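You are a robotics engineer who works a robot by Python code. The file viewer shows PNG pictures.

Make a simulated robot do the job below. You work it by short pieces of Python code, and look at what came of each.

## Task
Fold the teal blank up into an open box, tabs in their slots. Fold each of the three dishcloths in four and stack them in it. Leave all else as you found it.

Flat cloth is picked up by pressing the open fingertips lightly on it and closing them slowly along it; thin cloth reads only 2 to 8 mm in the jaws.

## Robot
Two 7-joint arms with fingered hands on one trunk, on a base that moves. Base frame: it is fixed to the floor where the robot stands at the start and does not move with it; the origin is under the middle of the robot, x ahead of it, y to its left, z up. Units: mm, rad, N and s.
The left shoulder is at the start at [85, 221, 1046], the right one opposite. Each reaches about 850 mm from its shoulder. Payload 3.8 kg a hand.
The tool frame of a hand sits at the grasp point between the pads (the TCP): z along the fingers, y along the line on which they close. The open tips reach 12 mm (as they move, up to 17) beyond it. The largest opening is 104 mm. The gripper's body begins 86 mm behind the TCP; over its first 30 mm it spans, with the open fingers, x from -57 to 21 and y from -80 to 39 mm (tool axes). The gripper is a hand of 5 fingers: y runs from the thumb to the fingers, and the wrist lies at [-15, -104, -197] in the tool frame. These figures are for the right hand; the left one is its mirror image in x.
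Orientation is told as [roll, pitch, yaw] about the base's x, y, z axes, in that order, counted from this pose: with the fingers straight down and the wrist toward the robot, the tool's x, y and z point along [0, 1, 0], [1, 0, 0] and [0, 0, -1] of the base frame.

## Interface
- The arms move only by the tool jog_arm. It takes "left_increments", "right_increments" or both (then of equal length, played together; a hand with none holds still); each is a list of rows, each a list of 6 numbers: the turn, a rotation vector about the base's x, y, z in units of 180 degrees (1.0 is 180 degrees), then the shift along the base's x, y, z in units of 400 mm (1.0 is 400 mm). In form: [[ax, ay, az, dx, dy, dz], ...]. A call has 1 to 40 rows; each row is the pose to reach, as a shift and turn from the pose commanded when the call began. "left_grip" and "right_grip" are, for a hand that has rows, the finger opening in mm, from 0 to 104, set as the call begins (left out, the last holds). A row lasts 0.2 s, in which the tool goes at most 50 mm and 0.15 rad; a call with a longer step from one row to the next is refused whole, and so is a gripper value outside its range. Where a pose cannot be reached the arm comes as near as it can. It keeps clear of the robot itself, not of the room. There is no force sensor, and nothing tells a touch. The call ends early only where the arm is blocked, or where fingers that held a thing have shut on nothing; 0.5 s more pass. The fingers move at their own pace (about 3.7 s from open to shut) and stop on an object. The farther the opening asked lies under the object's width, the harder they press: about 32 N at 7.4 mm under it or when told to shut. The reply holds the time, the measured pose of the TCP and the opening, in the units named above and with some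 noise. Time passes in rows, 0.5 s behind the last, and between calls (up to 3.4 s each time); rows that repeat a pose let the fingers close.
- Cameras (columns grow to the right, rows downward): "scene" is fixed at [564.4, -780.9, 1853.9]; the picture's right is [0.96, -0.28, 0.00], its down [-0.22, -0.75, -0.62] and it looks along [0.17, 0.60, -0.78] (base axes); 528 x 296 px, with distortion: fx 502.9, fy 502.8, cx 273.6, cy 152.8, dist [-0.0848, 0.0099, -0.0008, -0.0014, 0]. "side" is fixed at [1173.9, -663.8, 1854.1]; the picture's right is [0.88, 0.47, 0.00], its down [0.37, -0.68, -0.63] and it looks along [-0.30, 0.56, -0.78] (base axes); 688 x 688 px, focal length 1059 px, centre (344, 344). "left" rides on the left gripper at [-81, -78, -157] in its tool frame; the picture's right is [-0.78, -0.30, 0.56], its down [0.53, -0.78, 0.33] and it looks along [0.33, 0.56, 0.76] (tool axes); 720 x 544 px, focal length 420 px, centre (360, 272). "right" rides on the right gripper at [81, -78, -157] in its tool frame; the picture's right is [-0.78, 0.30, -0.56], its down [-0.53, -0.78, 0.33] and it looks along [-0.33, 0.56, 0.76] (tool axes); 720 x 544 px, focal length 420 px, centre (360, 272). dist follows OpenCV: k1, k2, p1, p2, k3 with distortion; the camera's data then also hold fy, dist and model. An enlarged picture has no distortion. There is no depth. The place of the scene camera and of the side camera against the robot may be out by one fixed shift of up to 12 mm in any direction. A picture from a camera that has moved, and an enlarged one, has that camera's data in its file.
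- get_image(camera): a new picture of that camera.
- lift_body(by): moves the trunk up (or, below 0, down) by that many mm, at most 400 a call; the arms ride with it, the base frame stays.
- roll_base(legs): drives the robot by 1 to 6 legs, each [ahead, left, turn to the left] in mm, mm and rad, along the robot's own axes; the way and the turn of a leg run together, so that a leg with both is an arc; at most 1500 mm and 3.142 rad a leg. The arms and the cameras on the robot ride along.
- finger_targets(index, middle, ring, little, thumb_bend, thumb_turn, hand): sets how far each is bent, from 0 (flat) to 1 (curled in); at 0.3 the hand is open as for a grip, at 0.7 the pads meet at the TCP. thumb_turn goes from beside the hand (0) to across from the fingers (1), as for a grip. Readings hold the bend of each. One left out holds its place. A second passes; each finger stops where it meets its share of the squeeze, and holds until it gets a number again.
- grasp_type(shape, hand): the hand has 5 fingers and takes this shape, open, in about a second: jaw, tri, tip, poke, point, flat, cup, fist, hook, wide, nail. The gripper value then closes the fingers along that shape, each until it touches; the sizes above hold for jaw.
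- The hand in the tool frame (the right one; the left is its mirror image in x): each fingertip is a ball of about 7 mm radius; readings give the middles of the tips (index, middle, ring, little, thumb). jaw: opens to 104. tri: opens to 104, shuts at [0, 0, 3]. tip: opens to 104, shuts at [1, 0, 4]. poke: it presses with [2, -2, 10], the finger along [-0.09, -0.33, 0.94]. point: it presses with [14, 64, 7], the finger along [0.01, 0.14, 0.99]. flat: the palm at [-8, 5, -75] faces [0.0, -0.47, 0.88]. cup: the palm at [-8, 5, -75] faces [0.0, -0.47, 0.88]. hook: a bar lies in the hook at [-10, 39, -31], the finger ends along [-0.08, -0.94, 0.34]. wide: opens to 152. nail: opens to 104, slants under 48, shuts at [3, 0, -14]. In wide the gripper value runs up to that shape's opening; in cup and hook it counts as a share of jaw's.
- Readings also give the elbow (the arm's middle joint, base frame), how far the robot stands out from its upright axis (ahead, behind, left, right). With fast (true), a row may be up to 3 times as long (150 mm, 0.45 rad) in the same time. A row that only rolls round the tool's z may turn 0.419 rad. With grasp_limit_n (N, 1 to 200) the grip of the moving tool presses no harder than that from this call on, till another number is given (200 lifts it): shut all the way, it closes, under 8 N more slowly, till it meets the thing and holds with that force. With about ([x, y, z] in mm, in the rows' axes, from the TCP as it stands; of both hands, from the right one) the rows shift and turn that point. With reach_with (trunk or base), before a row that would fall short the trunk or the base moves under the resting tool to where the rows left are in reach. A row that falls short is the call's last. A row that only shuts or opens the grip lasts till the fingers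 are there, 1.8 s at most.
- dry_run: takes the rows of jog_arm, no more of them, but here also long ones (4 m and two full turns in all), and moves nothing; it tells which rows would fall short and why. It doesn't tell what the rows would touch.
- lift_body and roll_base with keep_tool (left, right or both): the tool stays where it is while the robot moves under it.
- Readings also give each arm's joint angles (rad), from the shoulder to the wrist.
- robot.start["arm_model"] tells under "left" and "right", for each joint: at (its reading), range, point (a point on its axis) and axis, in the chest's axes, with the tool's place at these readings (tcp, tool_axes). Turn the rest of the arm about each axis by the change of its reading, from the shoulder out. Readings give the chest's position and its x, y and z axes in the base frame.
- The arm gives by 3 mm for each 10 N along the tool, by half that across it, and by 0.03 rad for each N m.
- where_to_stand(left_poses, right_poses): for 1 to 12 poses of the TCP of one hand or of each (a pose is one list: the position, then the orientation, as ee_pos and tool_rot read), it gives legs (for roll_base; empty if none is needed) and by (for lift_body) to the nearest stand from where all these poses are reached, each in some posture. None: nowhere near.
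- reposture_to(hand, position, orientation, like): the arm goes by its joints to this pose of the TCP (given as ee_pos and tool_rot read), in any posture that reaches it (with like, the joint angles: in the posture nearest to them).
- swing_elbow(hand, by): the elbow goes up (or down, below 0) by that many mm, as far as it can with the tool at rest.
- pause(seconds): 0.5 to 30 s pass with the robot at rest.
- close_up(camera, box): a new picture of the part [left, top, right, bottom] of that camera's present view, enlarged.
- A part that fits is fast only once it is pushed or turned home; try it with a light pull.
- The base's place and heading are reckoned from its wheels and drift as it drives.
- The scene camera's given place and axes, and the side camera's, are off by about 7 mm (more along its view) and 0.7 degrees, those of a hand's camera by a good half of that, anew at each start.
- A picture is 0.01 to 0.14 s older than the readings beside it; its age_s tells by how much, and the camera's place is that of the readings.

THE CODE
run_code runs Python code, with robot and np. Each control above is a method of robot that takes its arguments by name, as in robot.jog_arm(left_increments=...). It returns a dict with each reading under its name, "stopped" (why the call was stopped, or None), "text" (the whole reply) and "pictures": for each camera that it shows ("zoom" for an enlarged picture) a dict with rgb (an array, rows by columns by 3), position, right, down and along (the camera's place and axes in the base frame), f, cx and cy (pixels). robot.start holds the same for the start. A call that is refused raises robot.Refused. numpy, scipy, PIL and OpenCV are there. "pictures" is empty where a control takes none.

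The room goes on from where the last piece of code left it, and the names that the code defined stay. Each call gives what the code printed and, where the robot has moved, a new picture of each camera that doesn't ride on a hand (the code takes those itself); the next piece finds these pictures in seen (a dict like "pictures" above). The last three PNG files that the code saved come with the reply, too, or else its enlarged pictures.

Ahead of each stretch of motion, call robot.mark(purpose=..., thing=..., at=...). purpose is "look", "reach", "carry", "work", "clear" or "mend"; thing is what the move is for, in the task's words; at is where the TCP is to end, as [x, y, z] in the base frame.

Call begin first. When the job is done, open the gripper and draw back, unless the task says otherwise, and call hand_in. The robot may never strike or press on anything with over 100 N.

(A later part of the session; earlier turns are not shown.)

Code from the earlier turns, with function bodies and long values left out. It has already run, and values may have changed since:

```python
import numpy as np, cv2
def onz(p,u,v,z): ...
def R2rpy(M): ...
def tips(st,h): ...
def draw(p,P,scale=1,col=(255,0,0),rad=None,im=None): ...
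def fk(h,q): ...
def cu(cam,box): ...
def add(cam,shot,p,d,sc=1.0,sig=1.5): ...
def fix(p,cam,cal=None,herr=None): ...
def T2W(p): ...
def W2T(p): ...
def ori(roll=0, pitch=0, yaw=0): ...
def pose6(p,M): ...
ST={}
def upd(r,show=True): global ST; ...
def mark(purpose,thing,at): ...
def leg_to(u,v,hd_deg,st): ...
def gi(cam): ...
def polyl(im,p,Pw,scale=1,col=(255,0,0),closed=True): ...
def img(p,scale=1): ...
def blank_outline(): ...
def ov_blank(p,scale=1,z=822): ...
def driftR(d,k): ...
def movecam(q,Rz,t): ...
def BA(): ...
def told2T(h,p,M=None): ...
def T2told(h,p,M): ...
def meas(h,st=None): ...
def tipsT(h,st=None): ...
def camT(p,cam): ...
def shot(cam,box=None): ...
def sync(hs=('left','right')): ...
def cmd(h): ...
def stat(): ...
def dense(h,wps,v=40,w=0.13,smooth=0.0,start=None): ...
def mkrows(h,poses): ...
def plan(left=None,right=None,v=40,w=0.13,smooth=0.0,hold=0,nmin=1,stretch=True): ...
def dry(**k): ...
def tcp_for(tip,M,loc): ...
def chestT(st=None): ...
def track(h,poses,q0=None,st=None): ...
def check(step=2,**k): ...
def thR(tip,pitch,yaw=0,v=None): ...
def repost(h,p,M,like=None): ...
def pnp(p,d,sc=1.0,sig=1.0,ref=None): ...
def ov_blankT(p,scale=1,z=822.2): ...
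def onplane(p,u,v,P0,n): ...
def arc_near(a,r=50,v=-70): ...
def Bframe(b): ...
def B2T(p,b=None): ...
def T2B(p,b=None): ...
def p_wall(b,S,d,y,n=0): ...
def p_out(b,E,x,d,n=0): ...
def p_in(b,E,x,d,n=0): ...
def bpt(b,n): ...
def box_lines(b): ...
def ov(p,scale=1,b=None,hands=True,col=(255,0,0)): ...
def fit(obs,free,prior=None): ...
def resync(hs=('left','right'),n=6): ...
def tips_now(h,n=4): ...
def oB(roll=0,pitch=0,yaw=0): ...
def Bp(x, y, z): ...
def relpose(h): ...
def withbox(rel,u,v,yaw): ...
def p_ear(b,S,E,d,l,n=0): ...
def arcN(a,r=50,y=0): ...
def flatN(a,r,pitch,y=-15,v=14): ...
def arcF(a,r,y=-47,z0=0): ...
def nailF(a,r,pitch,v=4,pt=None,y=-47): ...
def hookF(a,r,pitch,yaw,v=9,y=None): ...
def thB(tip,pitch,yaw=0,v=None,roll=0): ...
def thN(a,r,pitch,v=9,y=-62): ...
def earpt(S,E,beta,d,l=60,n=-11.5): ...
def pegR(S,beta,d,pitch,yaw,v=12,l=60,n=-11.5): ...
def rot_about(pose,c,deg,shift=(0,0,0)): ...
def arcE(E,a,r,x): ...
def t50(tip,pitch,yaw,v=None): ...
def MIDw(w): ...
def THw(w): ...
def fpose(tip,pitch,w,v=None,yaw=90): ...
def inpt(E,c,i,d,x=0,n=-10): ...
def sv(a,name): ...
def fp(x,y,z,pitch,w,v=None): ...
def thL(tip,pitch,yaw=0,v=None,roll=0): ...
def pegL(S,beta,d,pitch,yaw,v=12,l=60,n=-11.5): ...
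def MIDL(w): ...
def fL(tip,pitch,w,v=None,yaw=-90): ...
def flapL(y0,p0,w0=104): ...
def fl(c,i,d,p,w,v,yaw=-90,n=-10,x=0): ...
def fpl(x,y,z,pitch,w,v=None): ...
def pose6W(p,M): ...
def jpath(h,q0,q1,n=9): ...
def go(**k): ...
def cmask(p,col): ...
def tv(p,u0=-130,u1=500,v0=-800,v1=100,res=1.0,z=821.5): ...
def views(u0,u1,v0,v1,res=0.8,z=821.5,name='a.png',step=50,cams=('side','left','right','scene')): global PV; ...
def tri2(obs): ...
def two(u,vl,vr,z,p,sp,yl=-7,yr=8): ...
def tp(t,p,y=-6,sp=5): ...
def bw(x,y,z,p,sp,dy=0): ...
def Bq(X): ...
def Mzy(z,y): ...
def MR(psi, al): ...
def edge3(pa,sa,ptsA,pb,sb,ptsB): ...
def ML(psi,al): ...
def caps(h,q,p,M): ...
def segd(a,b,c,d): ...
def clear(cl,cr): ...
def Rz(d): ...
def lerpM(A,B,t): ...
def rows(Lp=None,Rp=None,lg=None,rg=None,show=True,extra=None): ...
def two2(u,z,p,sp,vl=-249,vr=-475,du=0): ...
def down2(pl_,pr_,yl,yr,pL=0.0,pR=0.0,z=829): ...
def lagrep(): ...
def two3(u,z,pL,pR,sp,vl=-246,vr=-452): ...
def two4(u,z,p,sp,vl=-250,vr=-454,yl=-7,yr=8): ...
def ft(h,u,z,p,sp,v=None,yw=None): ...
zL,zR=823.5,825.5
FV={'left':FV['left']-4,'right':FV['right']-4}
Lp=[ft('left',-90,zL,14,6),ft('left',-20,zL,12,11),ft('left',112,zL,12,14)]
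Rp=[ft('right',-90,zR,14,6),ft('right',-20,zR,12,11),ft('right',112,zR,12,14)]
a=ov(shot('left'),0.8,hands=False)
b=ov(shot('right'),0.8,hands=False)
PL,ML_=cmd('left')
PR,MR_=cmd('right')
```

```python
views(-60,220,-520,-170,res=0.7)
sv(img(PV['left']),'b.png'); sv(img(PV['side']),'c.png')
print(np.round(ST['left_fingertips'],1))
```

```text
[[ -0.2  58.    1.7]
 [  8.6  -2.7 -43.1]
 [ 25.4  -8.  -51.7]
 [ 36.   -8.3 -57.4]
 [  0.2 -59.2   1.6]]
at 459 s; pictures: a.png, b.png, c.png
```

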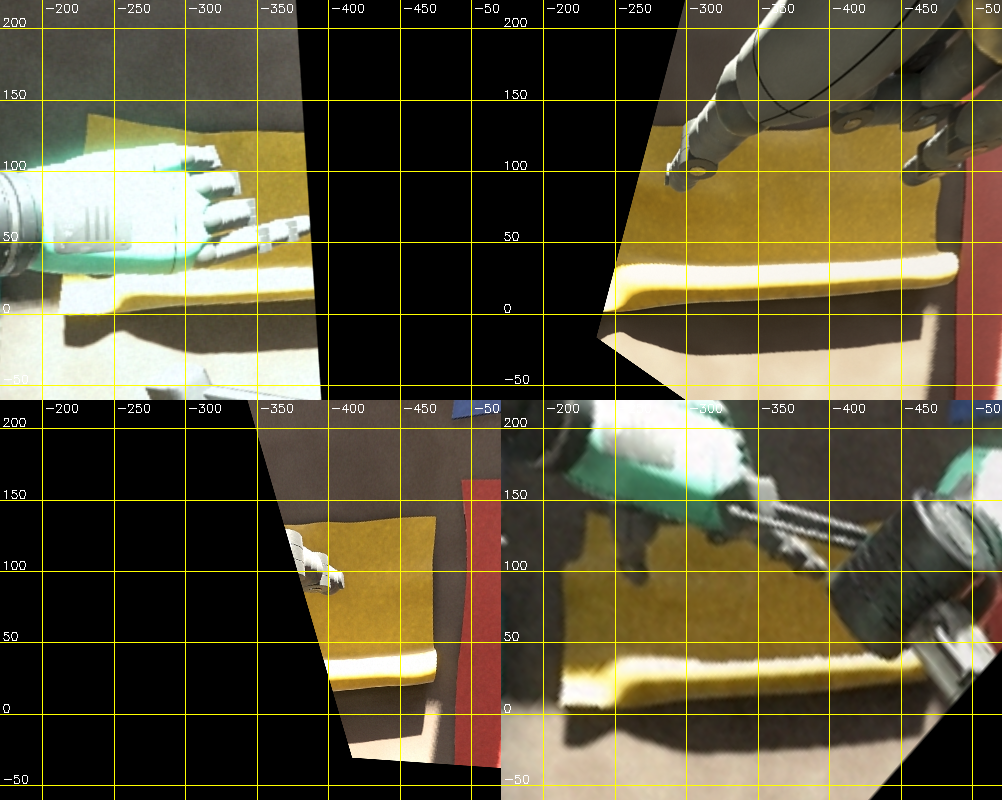

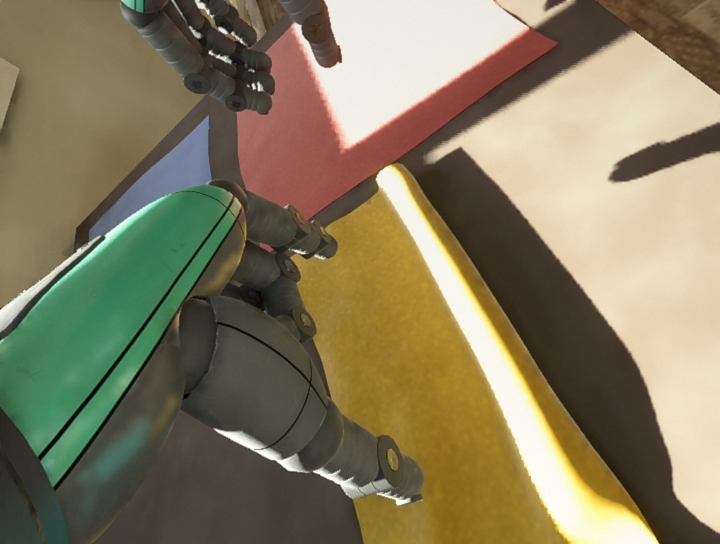

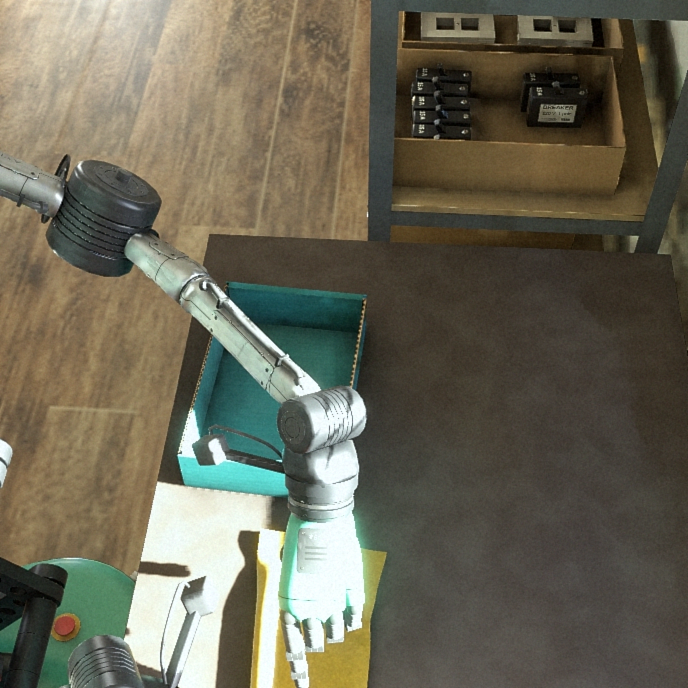

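```python
mark('reach','yellow dishcloth',[66,-346.5,828])
r=go(left=[([66,-346.5,856],ori(0,0.5,-88.5),10),([66,-346.5,841],ori(0,1.0,-88.5),5)],lg=60,smooth=0.3)
print(np.round(ST['left_fingertips'],1)); print(tipsT('left').round(1)); lagrep()
```

```text
left T [  66.3 -346.   841.7] [ -0.1   0.6 -88.5] lag [0.3 0.5 0.7] [-0.4  0.1  0. ] w 61.5 tip [0.46, 0.93, 0.95, 0.96, 0.46, 1.0] q [1.02, 0.03, -1.15, 0.92, 1.36, -1.05, -0.92] elb [-167.  -39. 1088.]
right T [  45.  -524.7  905.5] [  0.4   0.1 -20. ] lag [0.  0.3 0.5] [ 0.4 -0.  -0. ] w 40.2 wide [0.54, 0.55, 0.54, 0.54, 0.55, 1.0] q [0.31, 0.86, -0.42, 1.99, 0.39, -1.39, 0.95] elb [-333. -677. 1057.]
t 460.7 base T [-438.6 -242. ] 0.4 chest [-453.7 -244.2 1246. ] bow 3.0 [-317.0, 139.0]
[[ -0.3  36.7   3.9]
 [  9.1  -4.2 -46.2]
 [ 25.6  -7.3 -55.7]
 [ 37.2  -7.2 -61.8]
 [  0.1 -38.1   3.5]]
[[  67.  -382.6  837.4]
 [  75.4 -342.   887.9]
 [  91.8 -338.6  897.4]
 [ 103.5 -338.4  903.5]
 [  65.4 -307.9  838.6]]
left lag z 0.7 tool rot [-0.4 -0.1 -0. ] tips z [837.4 887.9 838.6]
right lag z 0.5 tool rot [0.1 0.4 0. ] tips z [901.6 900.8 902.2]
at 461 s; pictures: scene, side
```

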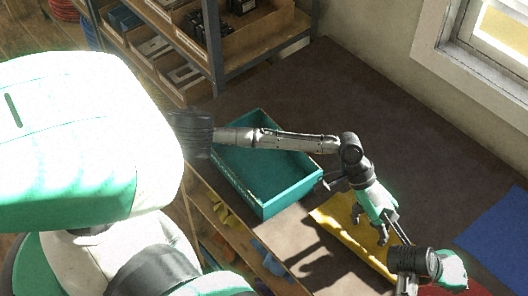

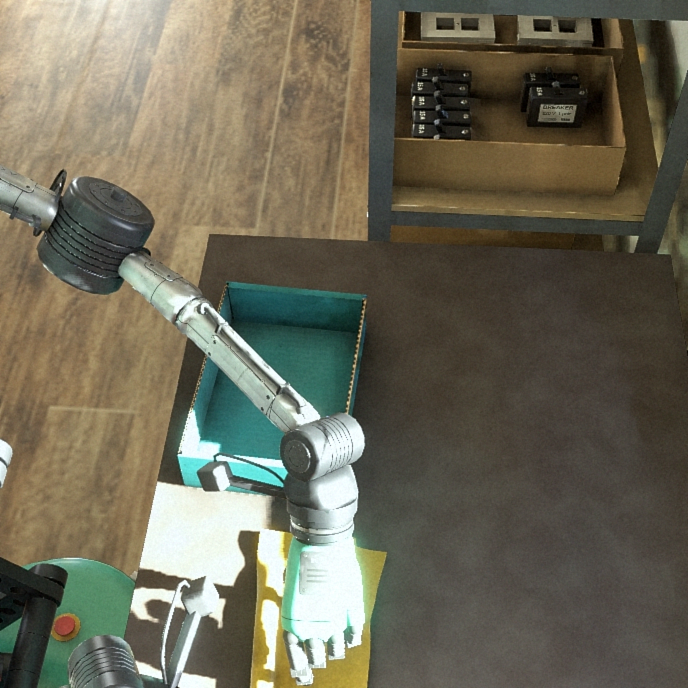

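```python
r=go(left=[([66,-346.5,834],ori(0,1.0,-88.5),5),([66,-346.5,828],ori(0,1.0,-88.5),3)],smooth=0.3,show=False)
lagrep(); print(ST['left_bend'],ST['left_width'])
p=shot('left'); sv(img(p,1.4),'a.png')
```

```text
left lag z 4.9 tool rot [-0.5  0.2 -0. ] tips z [828.7 879.2 829.7]
right lag z 0.9 tool rot [-0.   0.4  0. ] tips z [902.  901.2 902.5]
[0.47, 0.93, 0.95, 0.96, 0.46, 1.0] 60.5
at 462 s; pictures: scene, side, a.png
```

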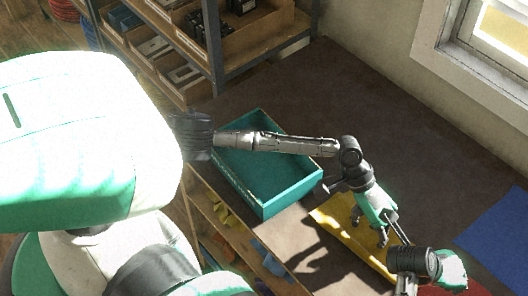

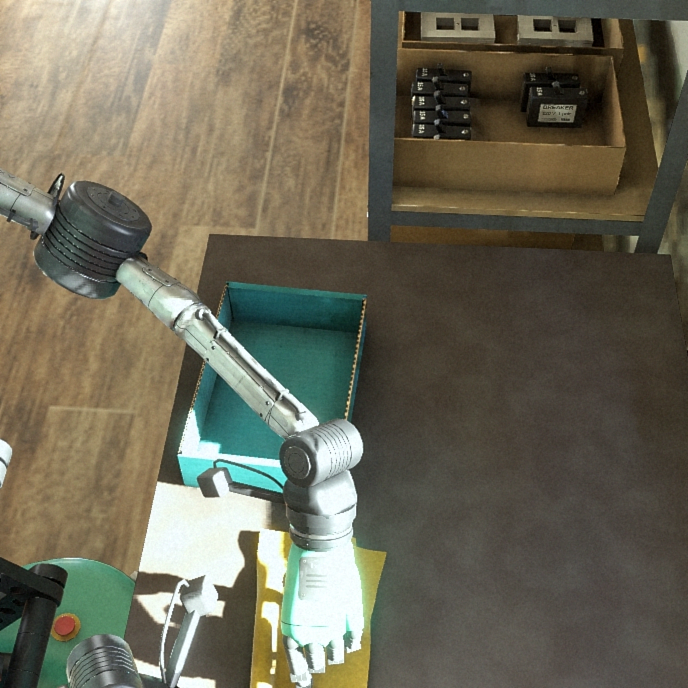

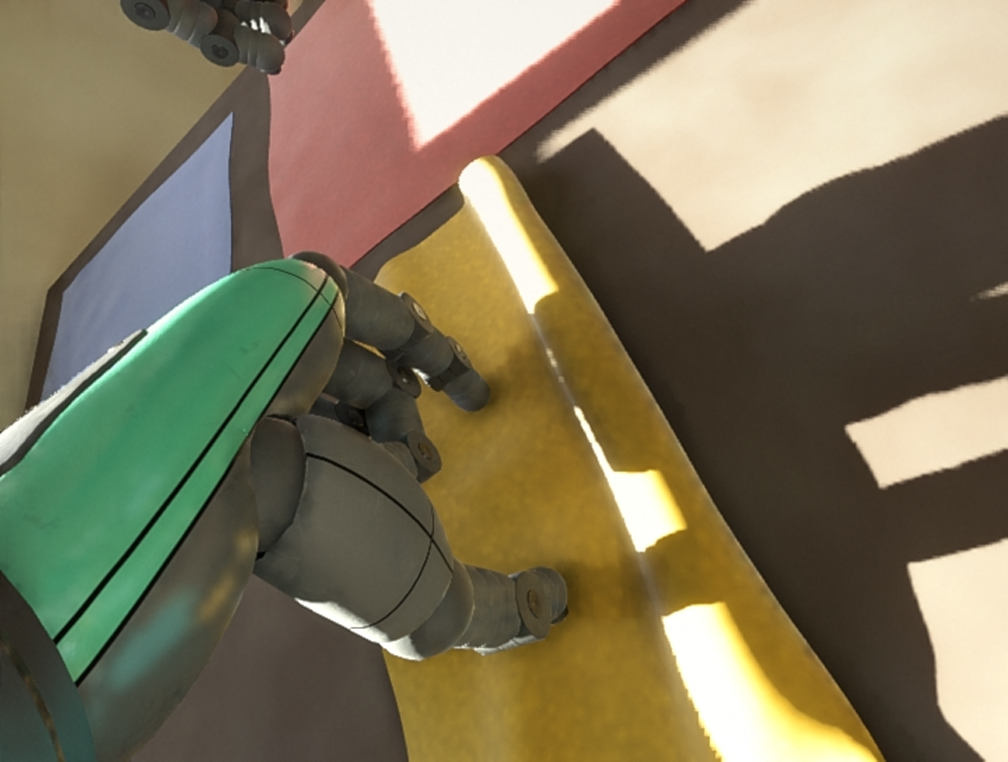

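```python
mark('work','yellow dishcloth',[66,-346.5,828])
P0=cmd('left')
try:
    r=rows(Lp=[P0]*3,lg=0,show=False); print(r['text'][:300])
except Exception as e: print(e)
lagrep(); print(ST['left_bend'],ST['left_width'])
views(-60,220,-520,-170,res=0.7)
sv(img(PV['left'],1.4),'b.png')
```

```text
time_s: 466.5
left_ee_pos: [924.3, -310.4, 833.7]
left_tool_rot: [0.003, 0.014, -1.119]
left_width: 0.0
left_shape: tip
left_bend: [0.65, 1.0, 1.0, 1.0, 0.7, 1.0]
left_fingertips: [[-0.8, 11.3, 4.8], [9.4, -4.1, -56.6], [25.2, -5.6, -63.3], [37.3, -5.9, -69.0], [1.3, -4.1, 3.5]]
left_joint angles: [
left lag z 6.3 tool rot [-0.2  0.2  0.1] tips z [829.3 891.  830.9]
right lag z 1.0 tool rot [-0.   0.4  0. ] tips z [902.1 901.3 902.6]
[0.65, 1.0, 1.0, 1.0, 0.7, 1.0] 0.0
at 467 s; pictures: scene, side, a.png, b.png
```

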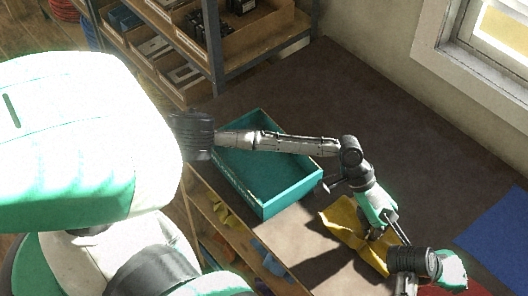

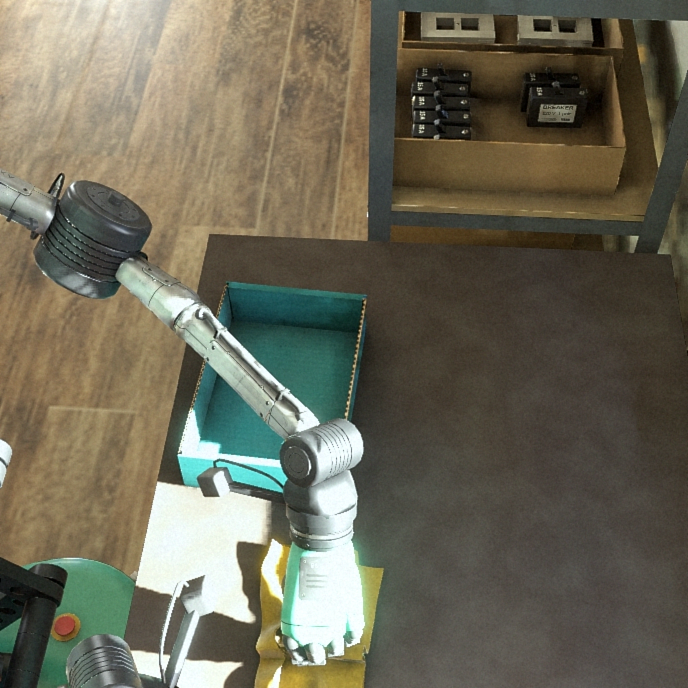

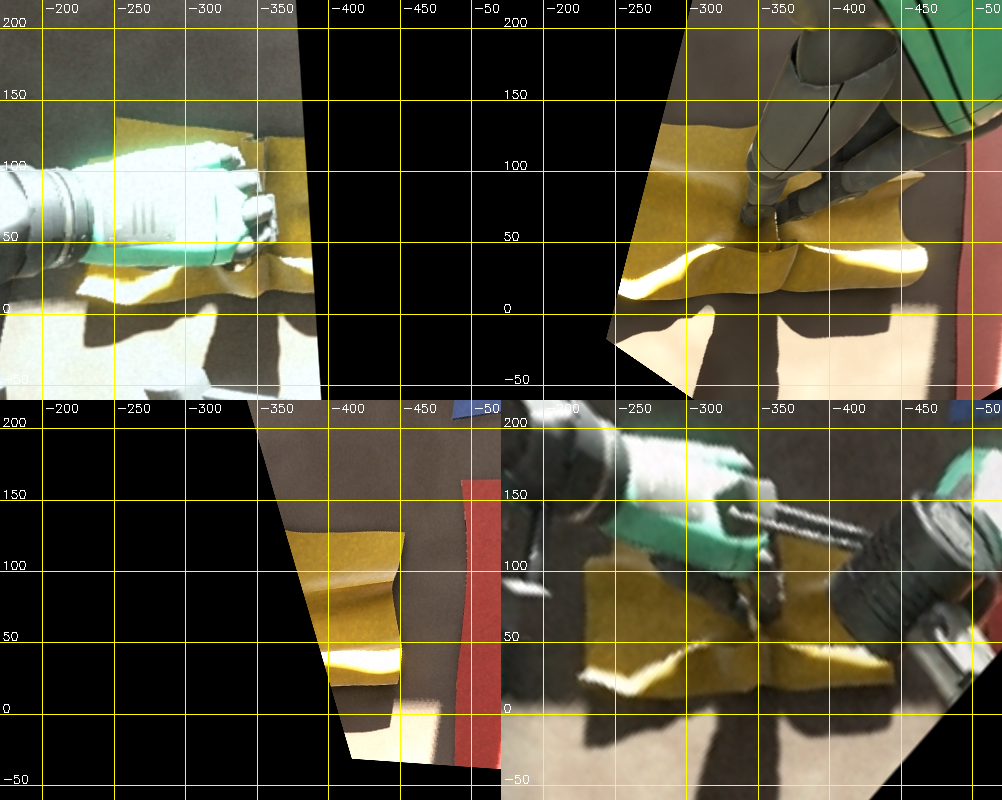

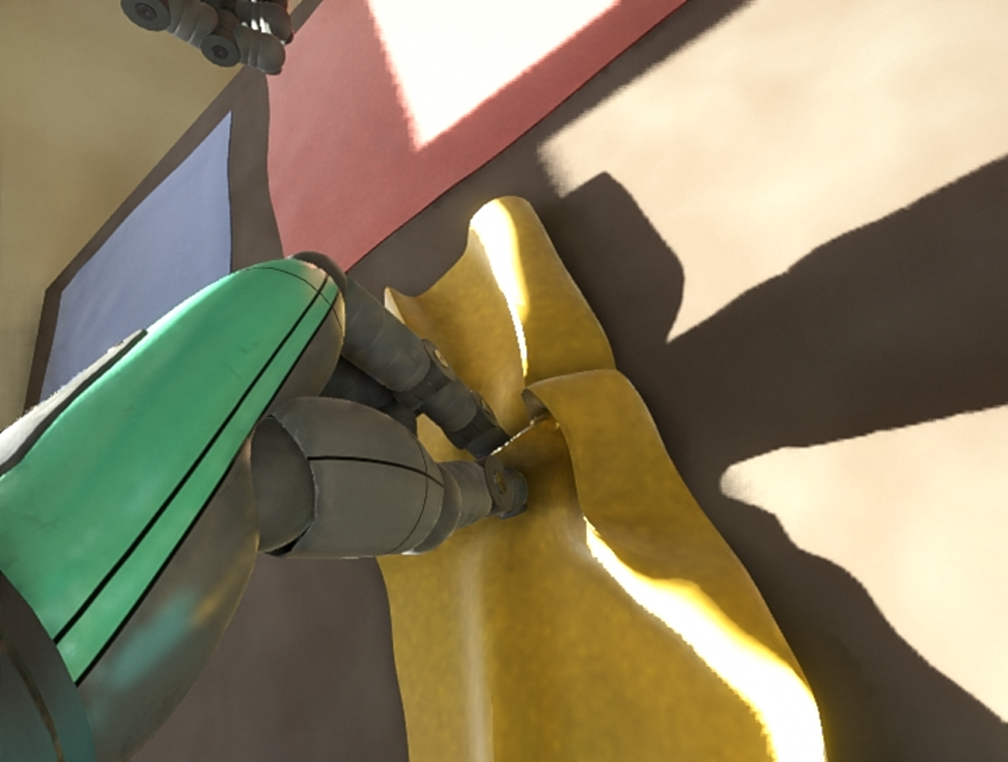

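```python
q=bw(0,-185,1022,-6,18)
mark('carry','yellow dishcloth',q[0])
M0=ori(0,1.0,-88.5)
r=go(left=[([66,-346.5,850],M0,8),([66,-346.5,920],M0,14),([60,-335,985],ori(0,0,-89.5),16),([35,-285,1022],ori(0,-3,-92),18),q],smooth=0.8)
print(ST['left_bend'],ST['left_width'])
pl=shot('left'); pr=shot('right'); ps=shot('scene',[230,110,430,260]); pd=shot('side',[130,380,430,680])
sv(np.hstack([img(pl),img(pr)]),'a.png'); sv(img(ps),'b.png'); sv(img(pd),'c.png')
```

```text
left T [  -4.7 -226.4 1022.9] [ -0.2  -6.1 -93.7] lag [-0.4  0.8  0.9] [-0.1  0.2 -0.1] w 0.0 tip [0.64, 1.0, 1.0, 1.0, 0.7, 1.0] q [1.03, 0.58, -0.93, 1.74, 1.6, -1.32, -0.71] elb [-195.  121. 1115.]
right T [  44.9 -524.6  905.6] [  0.4   0.1 -20. ] lag [-0.1  0.4  0.6] [ 0.4 -0.  -0. ] w 40.2 wide [0.54, 0.55, 0.54, 0.54, 0.55, 1.0] q [0.31, 0.86, -0.42, 1.99, 0.39, -1.39, 0.95] elb [-333. -677. 1058.]
t 471.1 base T [-438.6 -242. ] 0.4 chest [-453.8 -244.1 1246.5] bow 3.0 [-317.0, 139.0]
[0.64, 1.0, 1.0, 1.0, 0.7, 1.0] 0.0
at 471 s; pictures: scene, side, a.png, b.png, c.png
```

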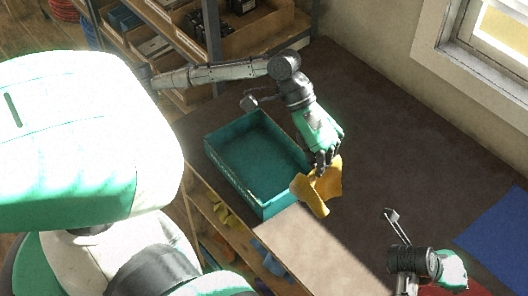

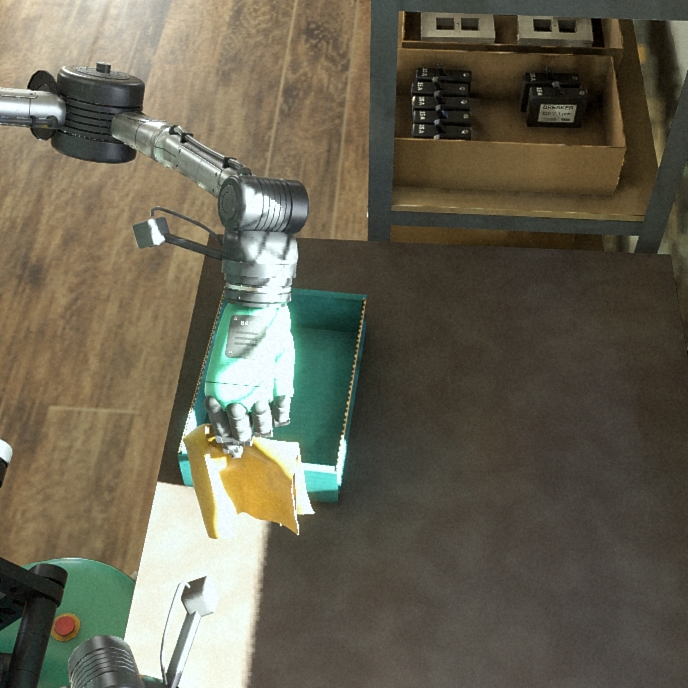

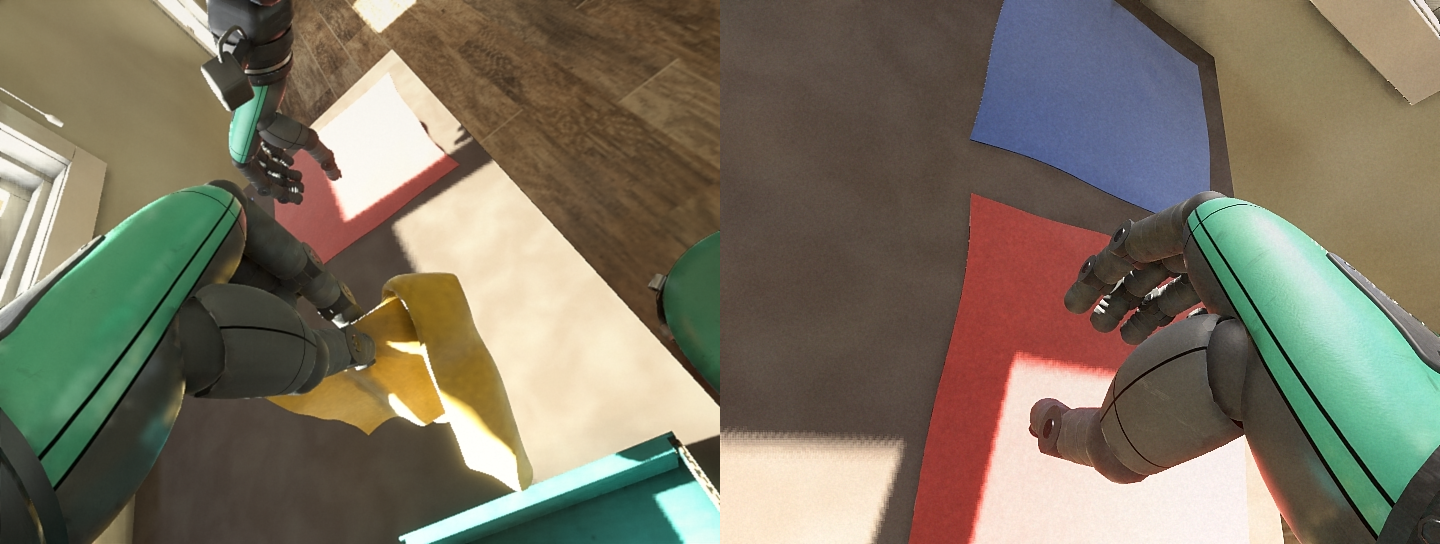

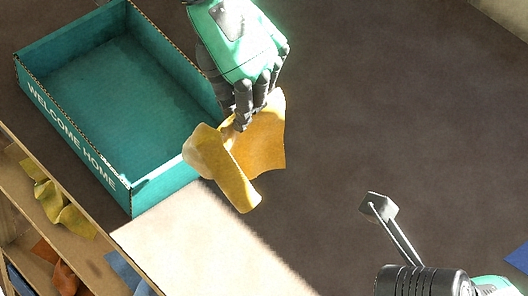

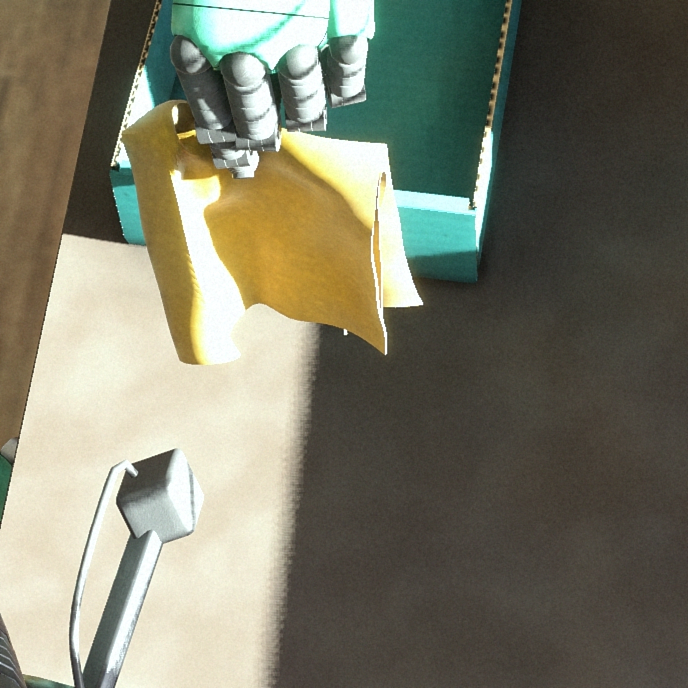

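```python
path=[bw(-2,-150,1006,-10,18),bw(-3,-120,987,-14,16),bw(-3,-75,947,-18,15),bw(-3,-35,907,-20,14),bw(-3,0,874,-22,12),bw(-3,22,854,-22,9)]
mark('carry','yellow dishcloth',path[-1][0])
r=go(left=path,smooth=0.8)
pl=shot('left'); ps=shot('scene',[190,90,370,230]); pd=shot('side',[150,260,410,530])
sv(img(pl,1.4),'a.png'); sv(img(ps,1.5),'b.png'); sv(img(pd),'c.png')
```

```text
left T [  6.1 -19.9 855.5] [  0.2 -21.9 -93.7] lag [0.2 0.5 1.5] [ 0.1 -0.2  0. ] w 0.0 tip [0.64, 1.0, 1.0, 1.0, 0.7, 1.0] q [0.6, 0.82, -0.7, 1.26, 2.02, -1.36, -1.66] elb [-287.  179. 1074.]
right T [  45.  -524.4  905.5] [  0.4   0.1 -20. ] lag [-0.   0.6  0.5] [ 0.4 -0.  -0. ] w 40.2 wide [0.54, 0.55, 0.54, 0.54, 0.55, 1.0] q [0.31, 0.86, -0.42, 1.99, 0.39, -1.39, 0.95] elb [-333. -677. 1057.]
t 475.6 base T [-438.6 -242. ] 0.4 chest [-453.5 -244.  1246. ] bow 3.0 [-317.0, 139.0]
at 476 s; pictures: scene, side, a.png, b.png, c.png
```

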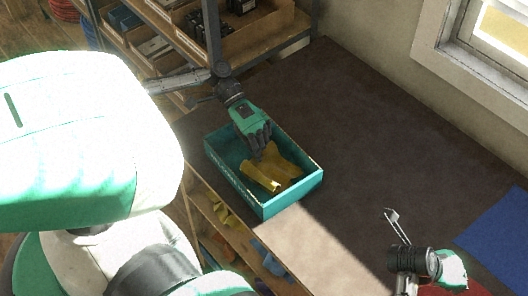

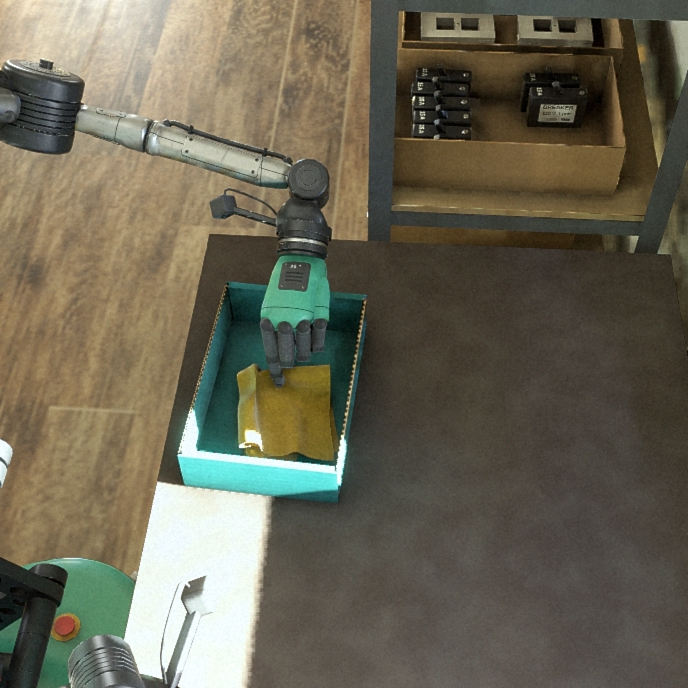

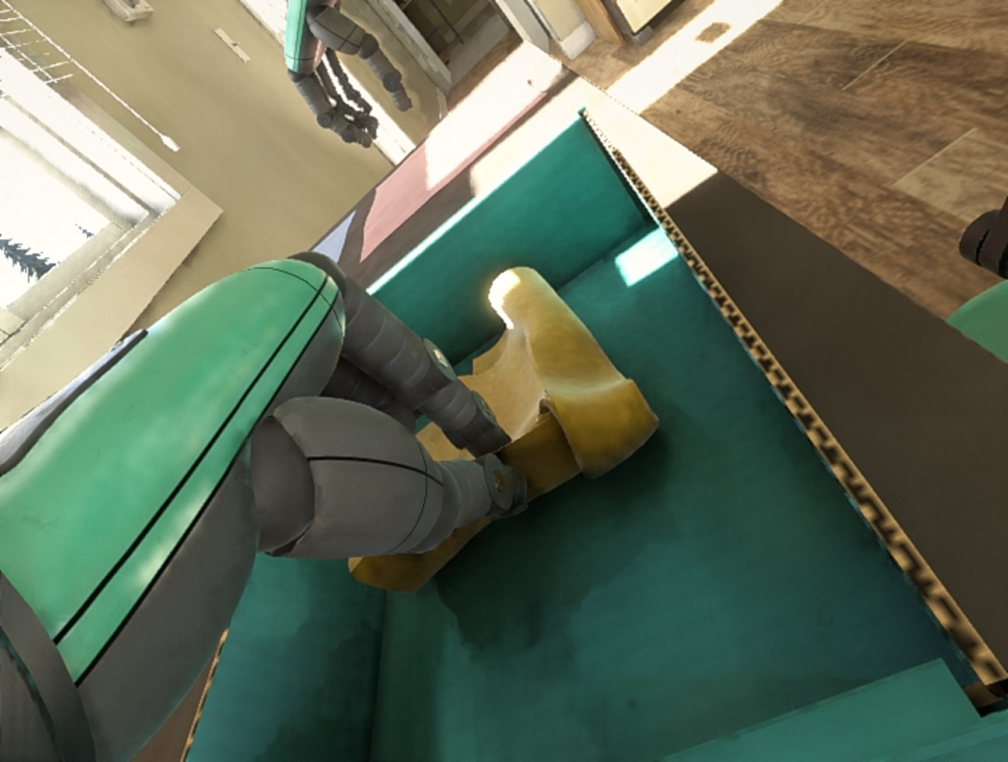

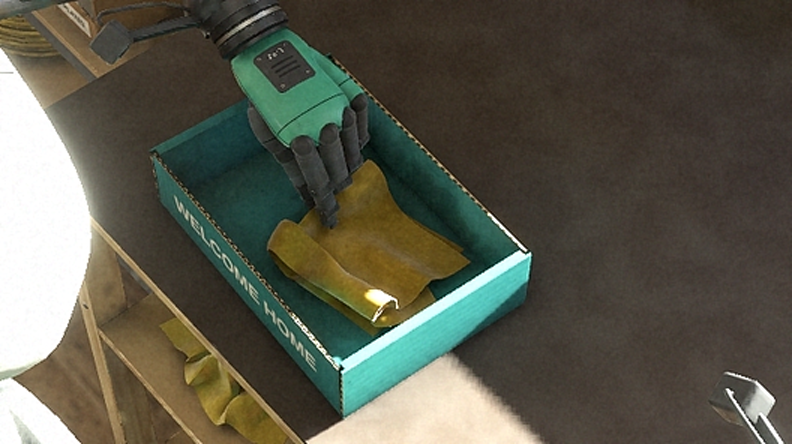

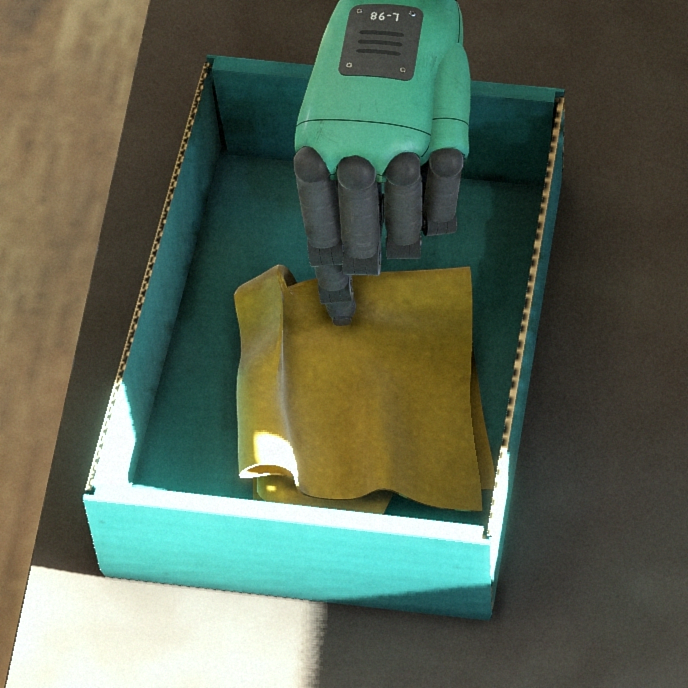

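```python
path=[bw(-3,24,851,-20,1.2),bw(-3,27,853,-17,1.5),bw(-3,36,868,-12,7),bw(-3,44,895,-8,14),bw(-3,30,965,-4,25)]
mark('clear','yellow dishcloth',path[-1][0])
try:
    r=go(left=path,lg=34,smooth=0.5)
except Exception as e: print(e)
pl=shot('left'); ps=shot('scene',[190,90,370,230]); pd=shot('side',[150,260,410,530])
sv(img(pl,1.4),'a.png'); sv(img(ps,1.5),'b.png'); sv(img(pd),'c.png')
```

```text
left T [  6.  -12.2 966.1] [ -0.1  -4.1 -93.6] lag [-0.5  0.2  1.1] [-0.1  0.1  0. ] w 36.0 tip [0.56, 0.93, 0.95, 0.96, 0.56, 1.0] q [0.81, 0.98, -0.75, 1.63, 1.83, -1.42, -1.21] elb [-279.  209. 1129.]
right T [  44.9 -524.6  905.4] [  0.4   0.1 -20. ] lag [-0.1  0.4  0.4] [ 0.4 -0.  -0. ] w 40.2 wide [0.54, 0.55, 0.54, 0.54, 0.55, 1.0] q [0.31, 0.86, -0.42, 1.99, 0.39, -1.39, 0.95] elb [-333. -677. 1058.]
t 478.8 base T [-438.7 -242.1] 0.4 chest [-453.8 -244.2 1246.8] bow 3.0 [-317.0, 139.0]
at 479 s; pictures: scene, side, a.png, b.png, c.png
```

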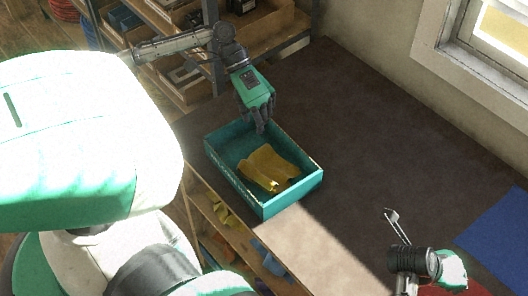

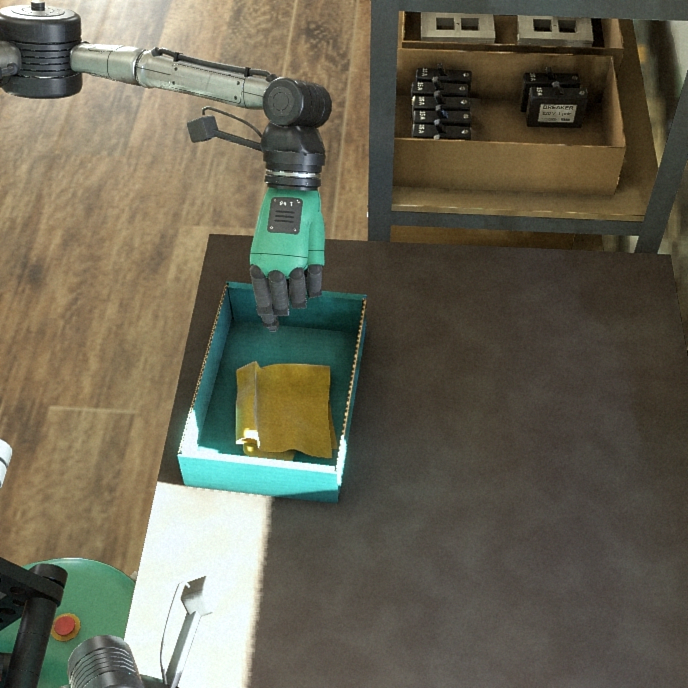

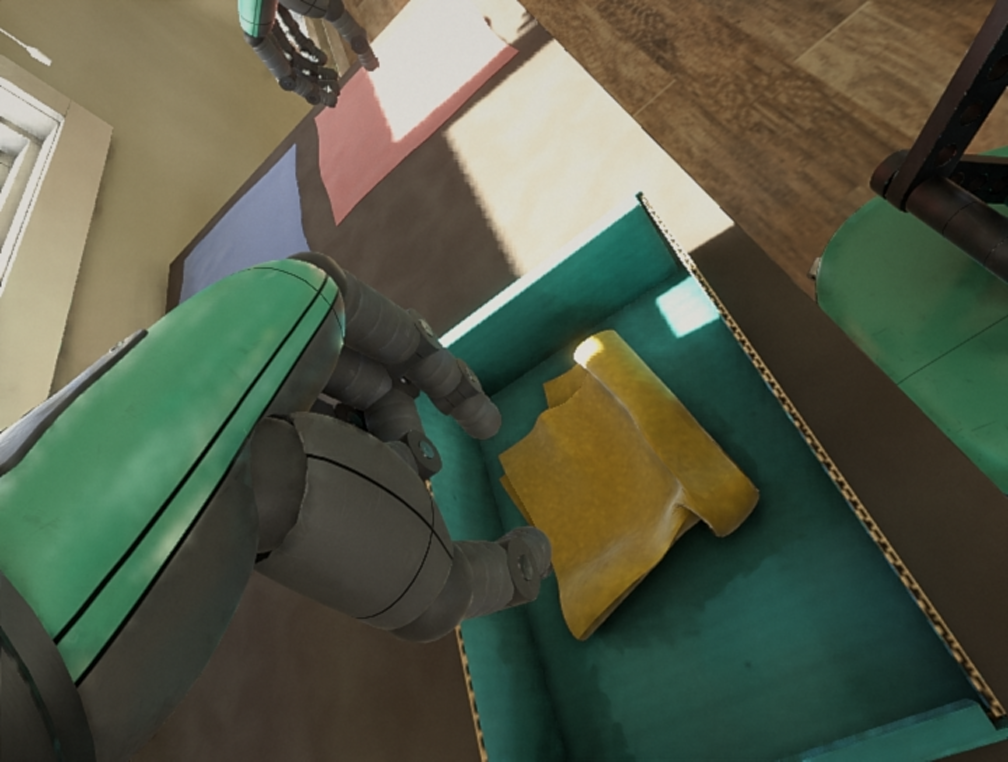

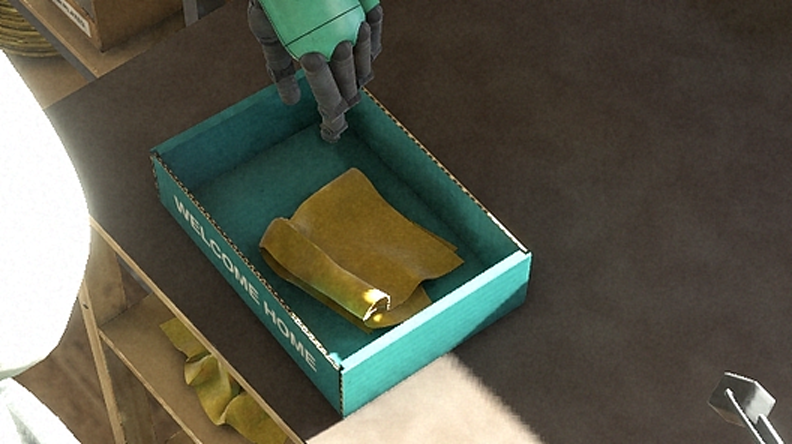

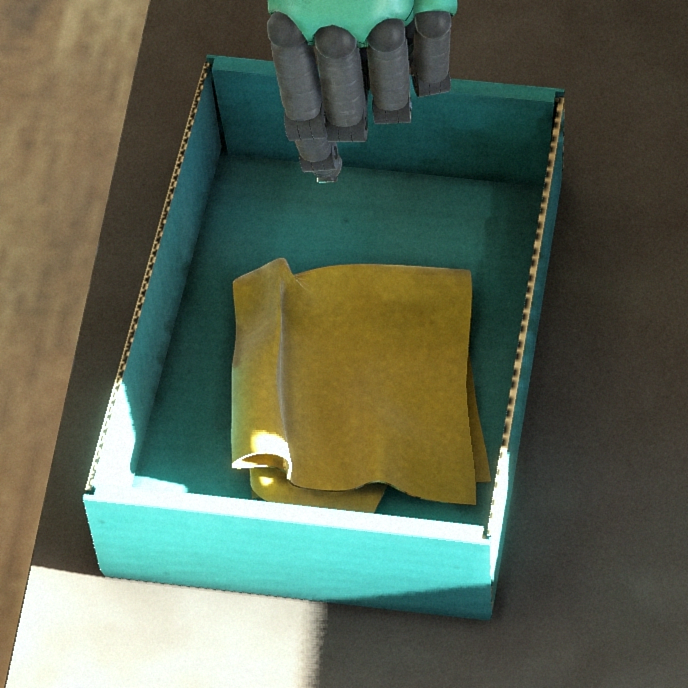

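```python
for n,a,b in [('roll free',(235,466),(612,333)),('roll left near',(234,283),(758,492)),('roll left top',(283,259),(722,536)),('far-left',(470,270),(585,638)),('upper corner',(475,503),(500,455)),('lower corner',(488,482),(501,476))]:
    X,e=tri2([(pd,a,1),(pl,b,1.4)]); print(n,T2B(X).round(),X[2],e)
z1=shot('side',[220,345,350,475]); z2=shot('left',[330,210,570,470]); z3=shot('scene',[230,135,315,200])
sv(img(z1,1.3),'a.png'); sv(img(z2,1.4),'b.png'); sv(img(z3,1.6),'c.png')
```

```text
roll free [-37. -81.  30.] 851.7 [0.5, 0.5]
roll left near [-60.  30.  17.] 839.1 [0.0, 0.0]
roll left top [-38.  42.  24.] 845.7 [0.1, 0.1]
far-left [48. 54. 12.] 834.0 [1.9, 1.9]
upper corner [ 68. -70.   2.] 824.2 [1.3, 1.3]
lower corner [ 72. -57.   1.] 822.9 [1.2, 1.2]
at 479 s; pictures: a.png, b.png, c.png
```

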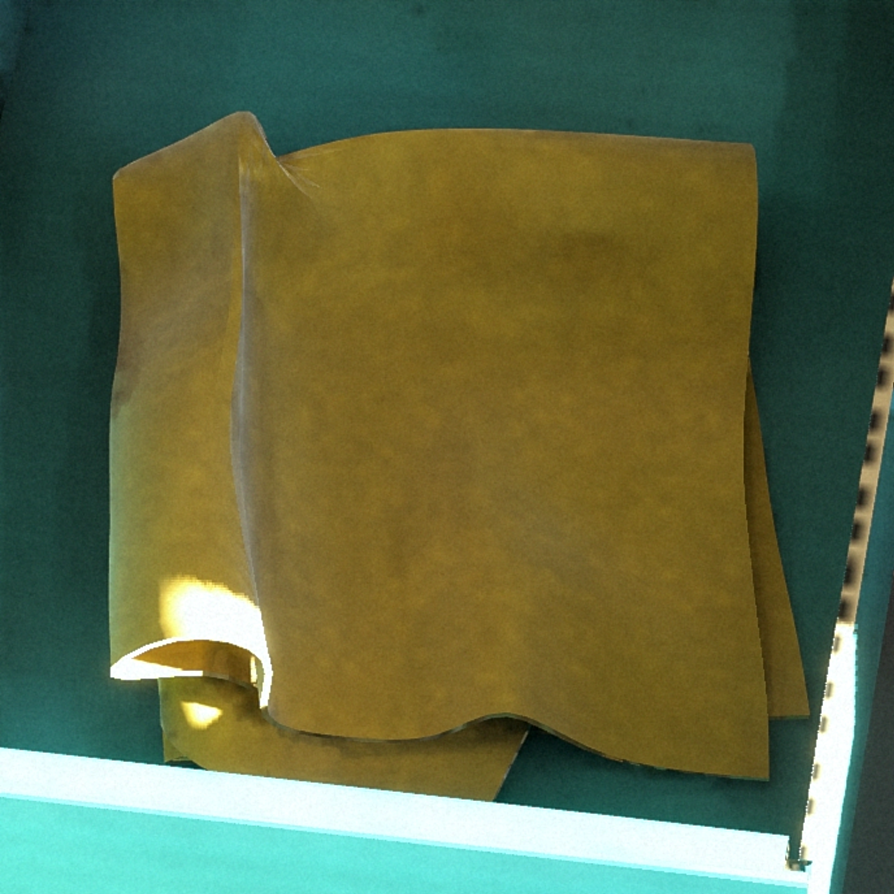

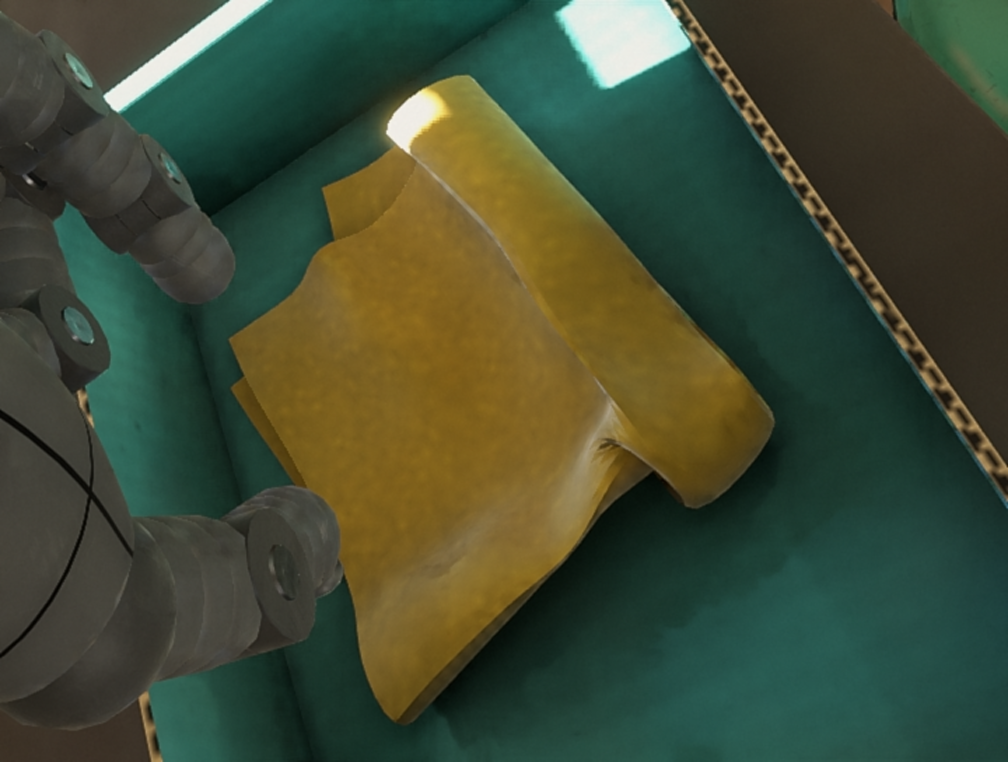

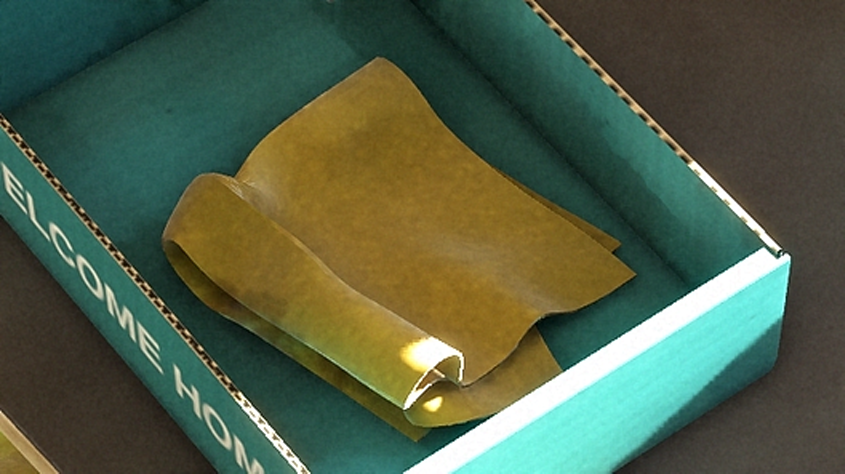

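```python
def bz(p,uv,sc,z): return T2B(onz(p,uv[0]/sc,uv[1]/sc,z)).round()
print('stick-out corner',bz(z2,(323,188),1.4,824),bz(z2,(323,188),1.4,830),bz(z3,(563,372),1.6,824))
print('edge in',bz(z2,(333,238),1.4,824),bz(z1,(527,730),1.3,824),bz(z1,(495,800),1.3,824),bz(z3,(535,328),1.6,824))
print('near corner',bz(z1,(163,762),1.3,824),bz(z3,(418,438),1.6,824))
print('corners',bz(z1,(768,779),1.3,824),bz(z1,(808,715),1.3,823),bz(z2,(230,340),1.4,824),bz(z2,(231,388),1.4,823))
z4=shot('left',[355,235,445,375]); z5=shot('side',[225,425,345,470]); z6=shot('scene',[262,168,300,198])
sv(img(z4,1.3),'a.png'); sv(img(z5,1.5),'b.png'); sv(img(z6,1.5),'c.png')
```

```text
stick-out corner [ 22. -99.   2.] [ 19. -94.   8.] [ 25. -86.   2.]
edge in [ 24. -81.   2.] [ 28. -65.   2.] [ 25. -80.   2.] [ 29. -66.   2.]
near corner [-32. -79.   2.] [-30. -78.   2.]
corners [ 70. -70.   2.] [ 74. -56.   1.] [ 68. -70.   2.] [ 73. -56.   1.]
at 479 s; pictures: a.png, b.png, c.png
```

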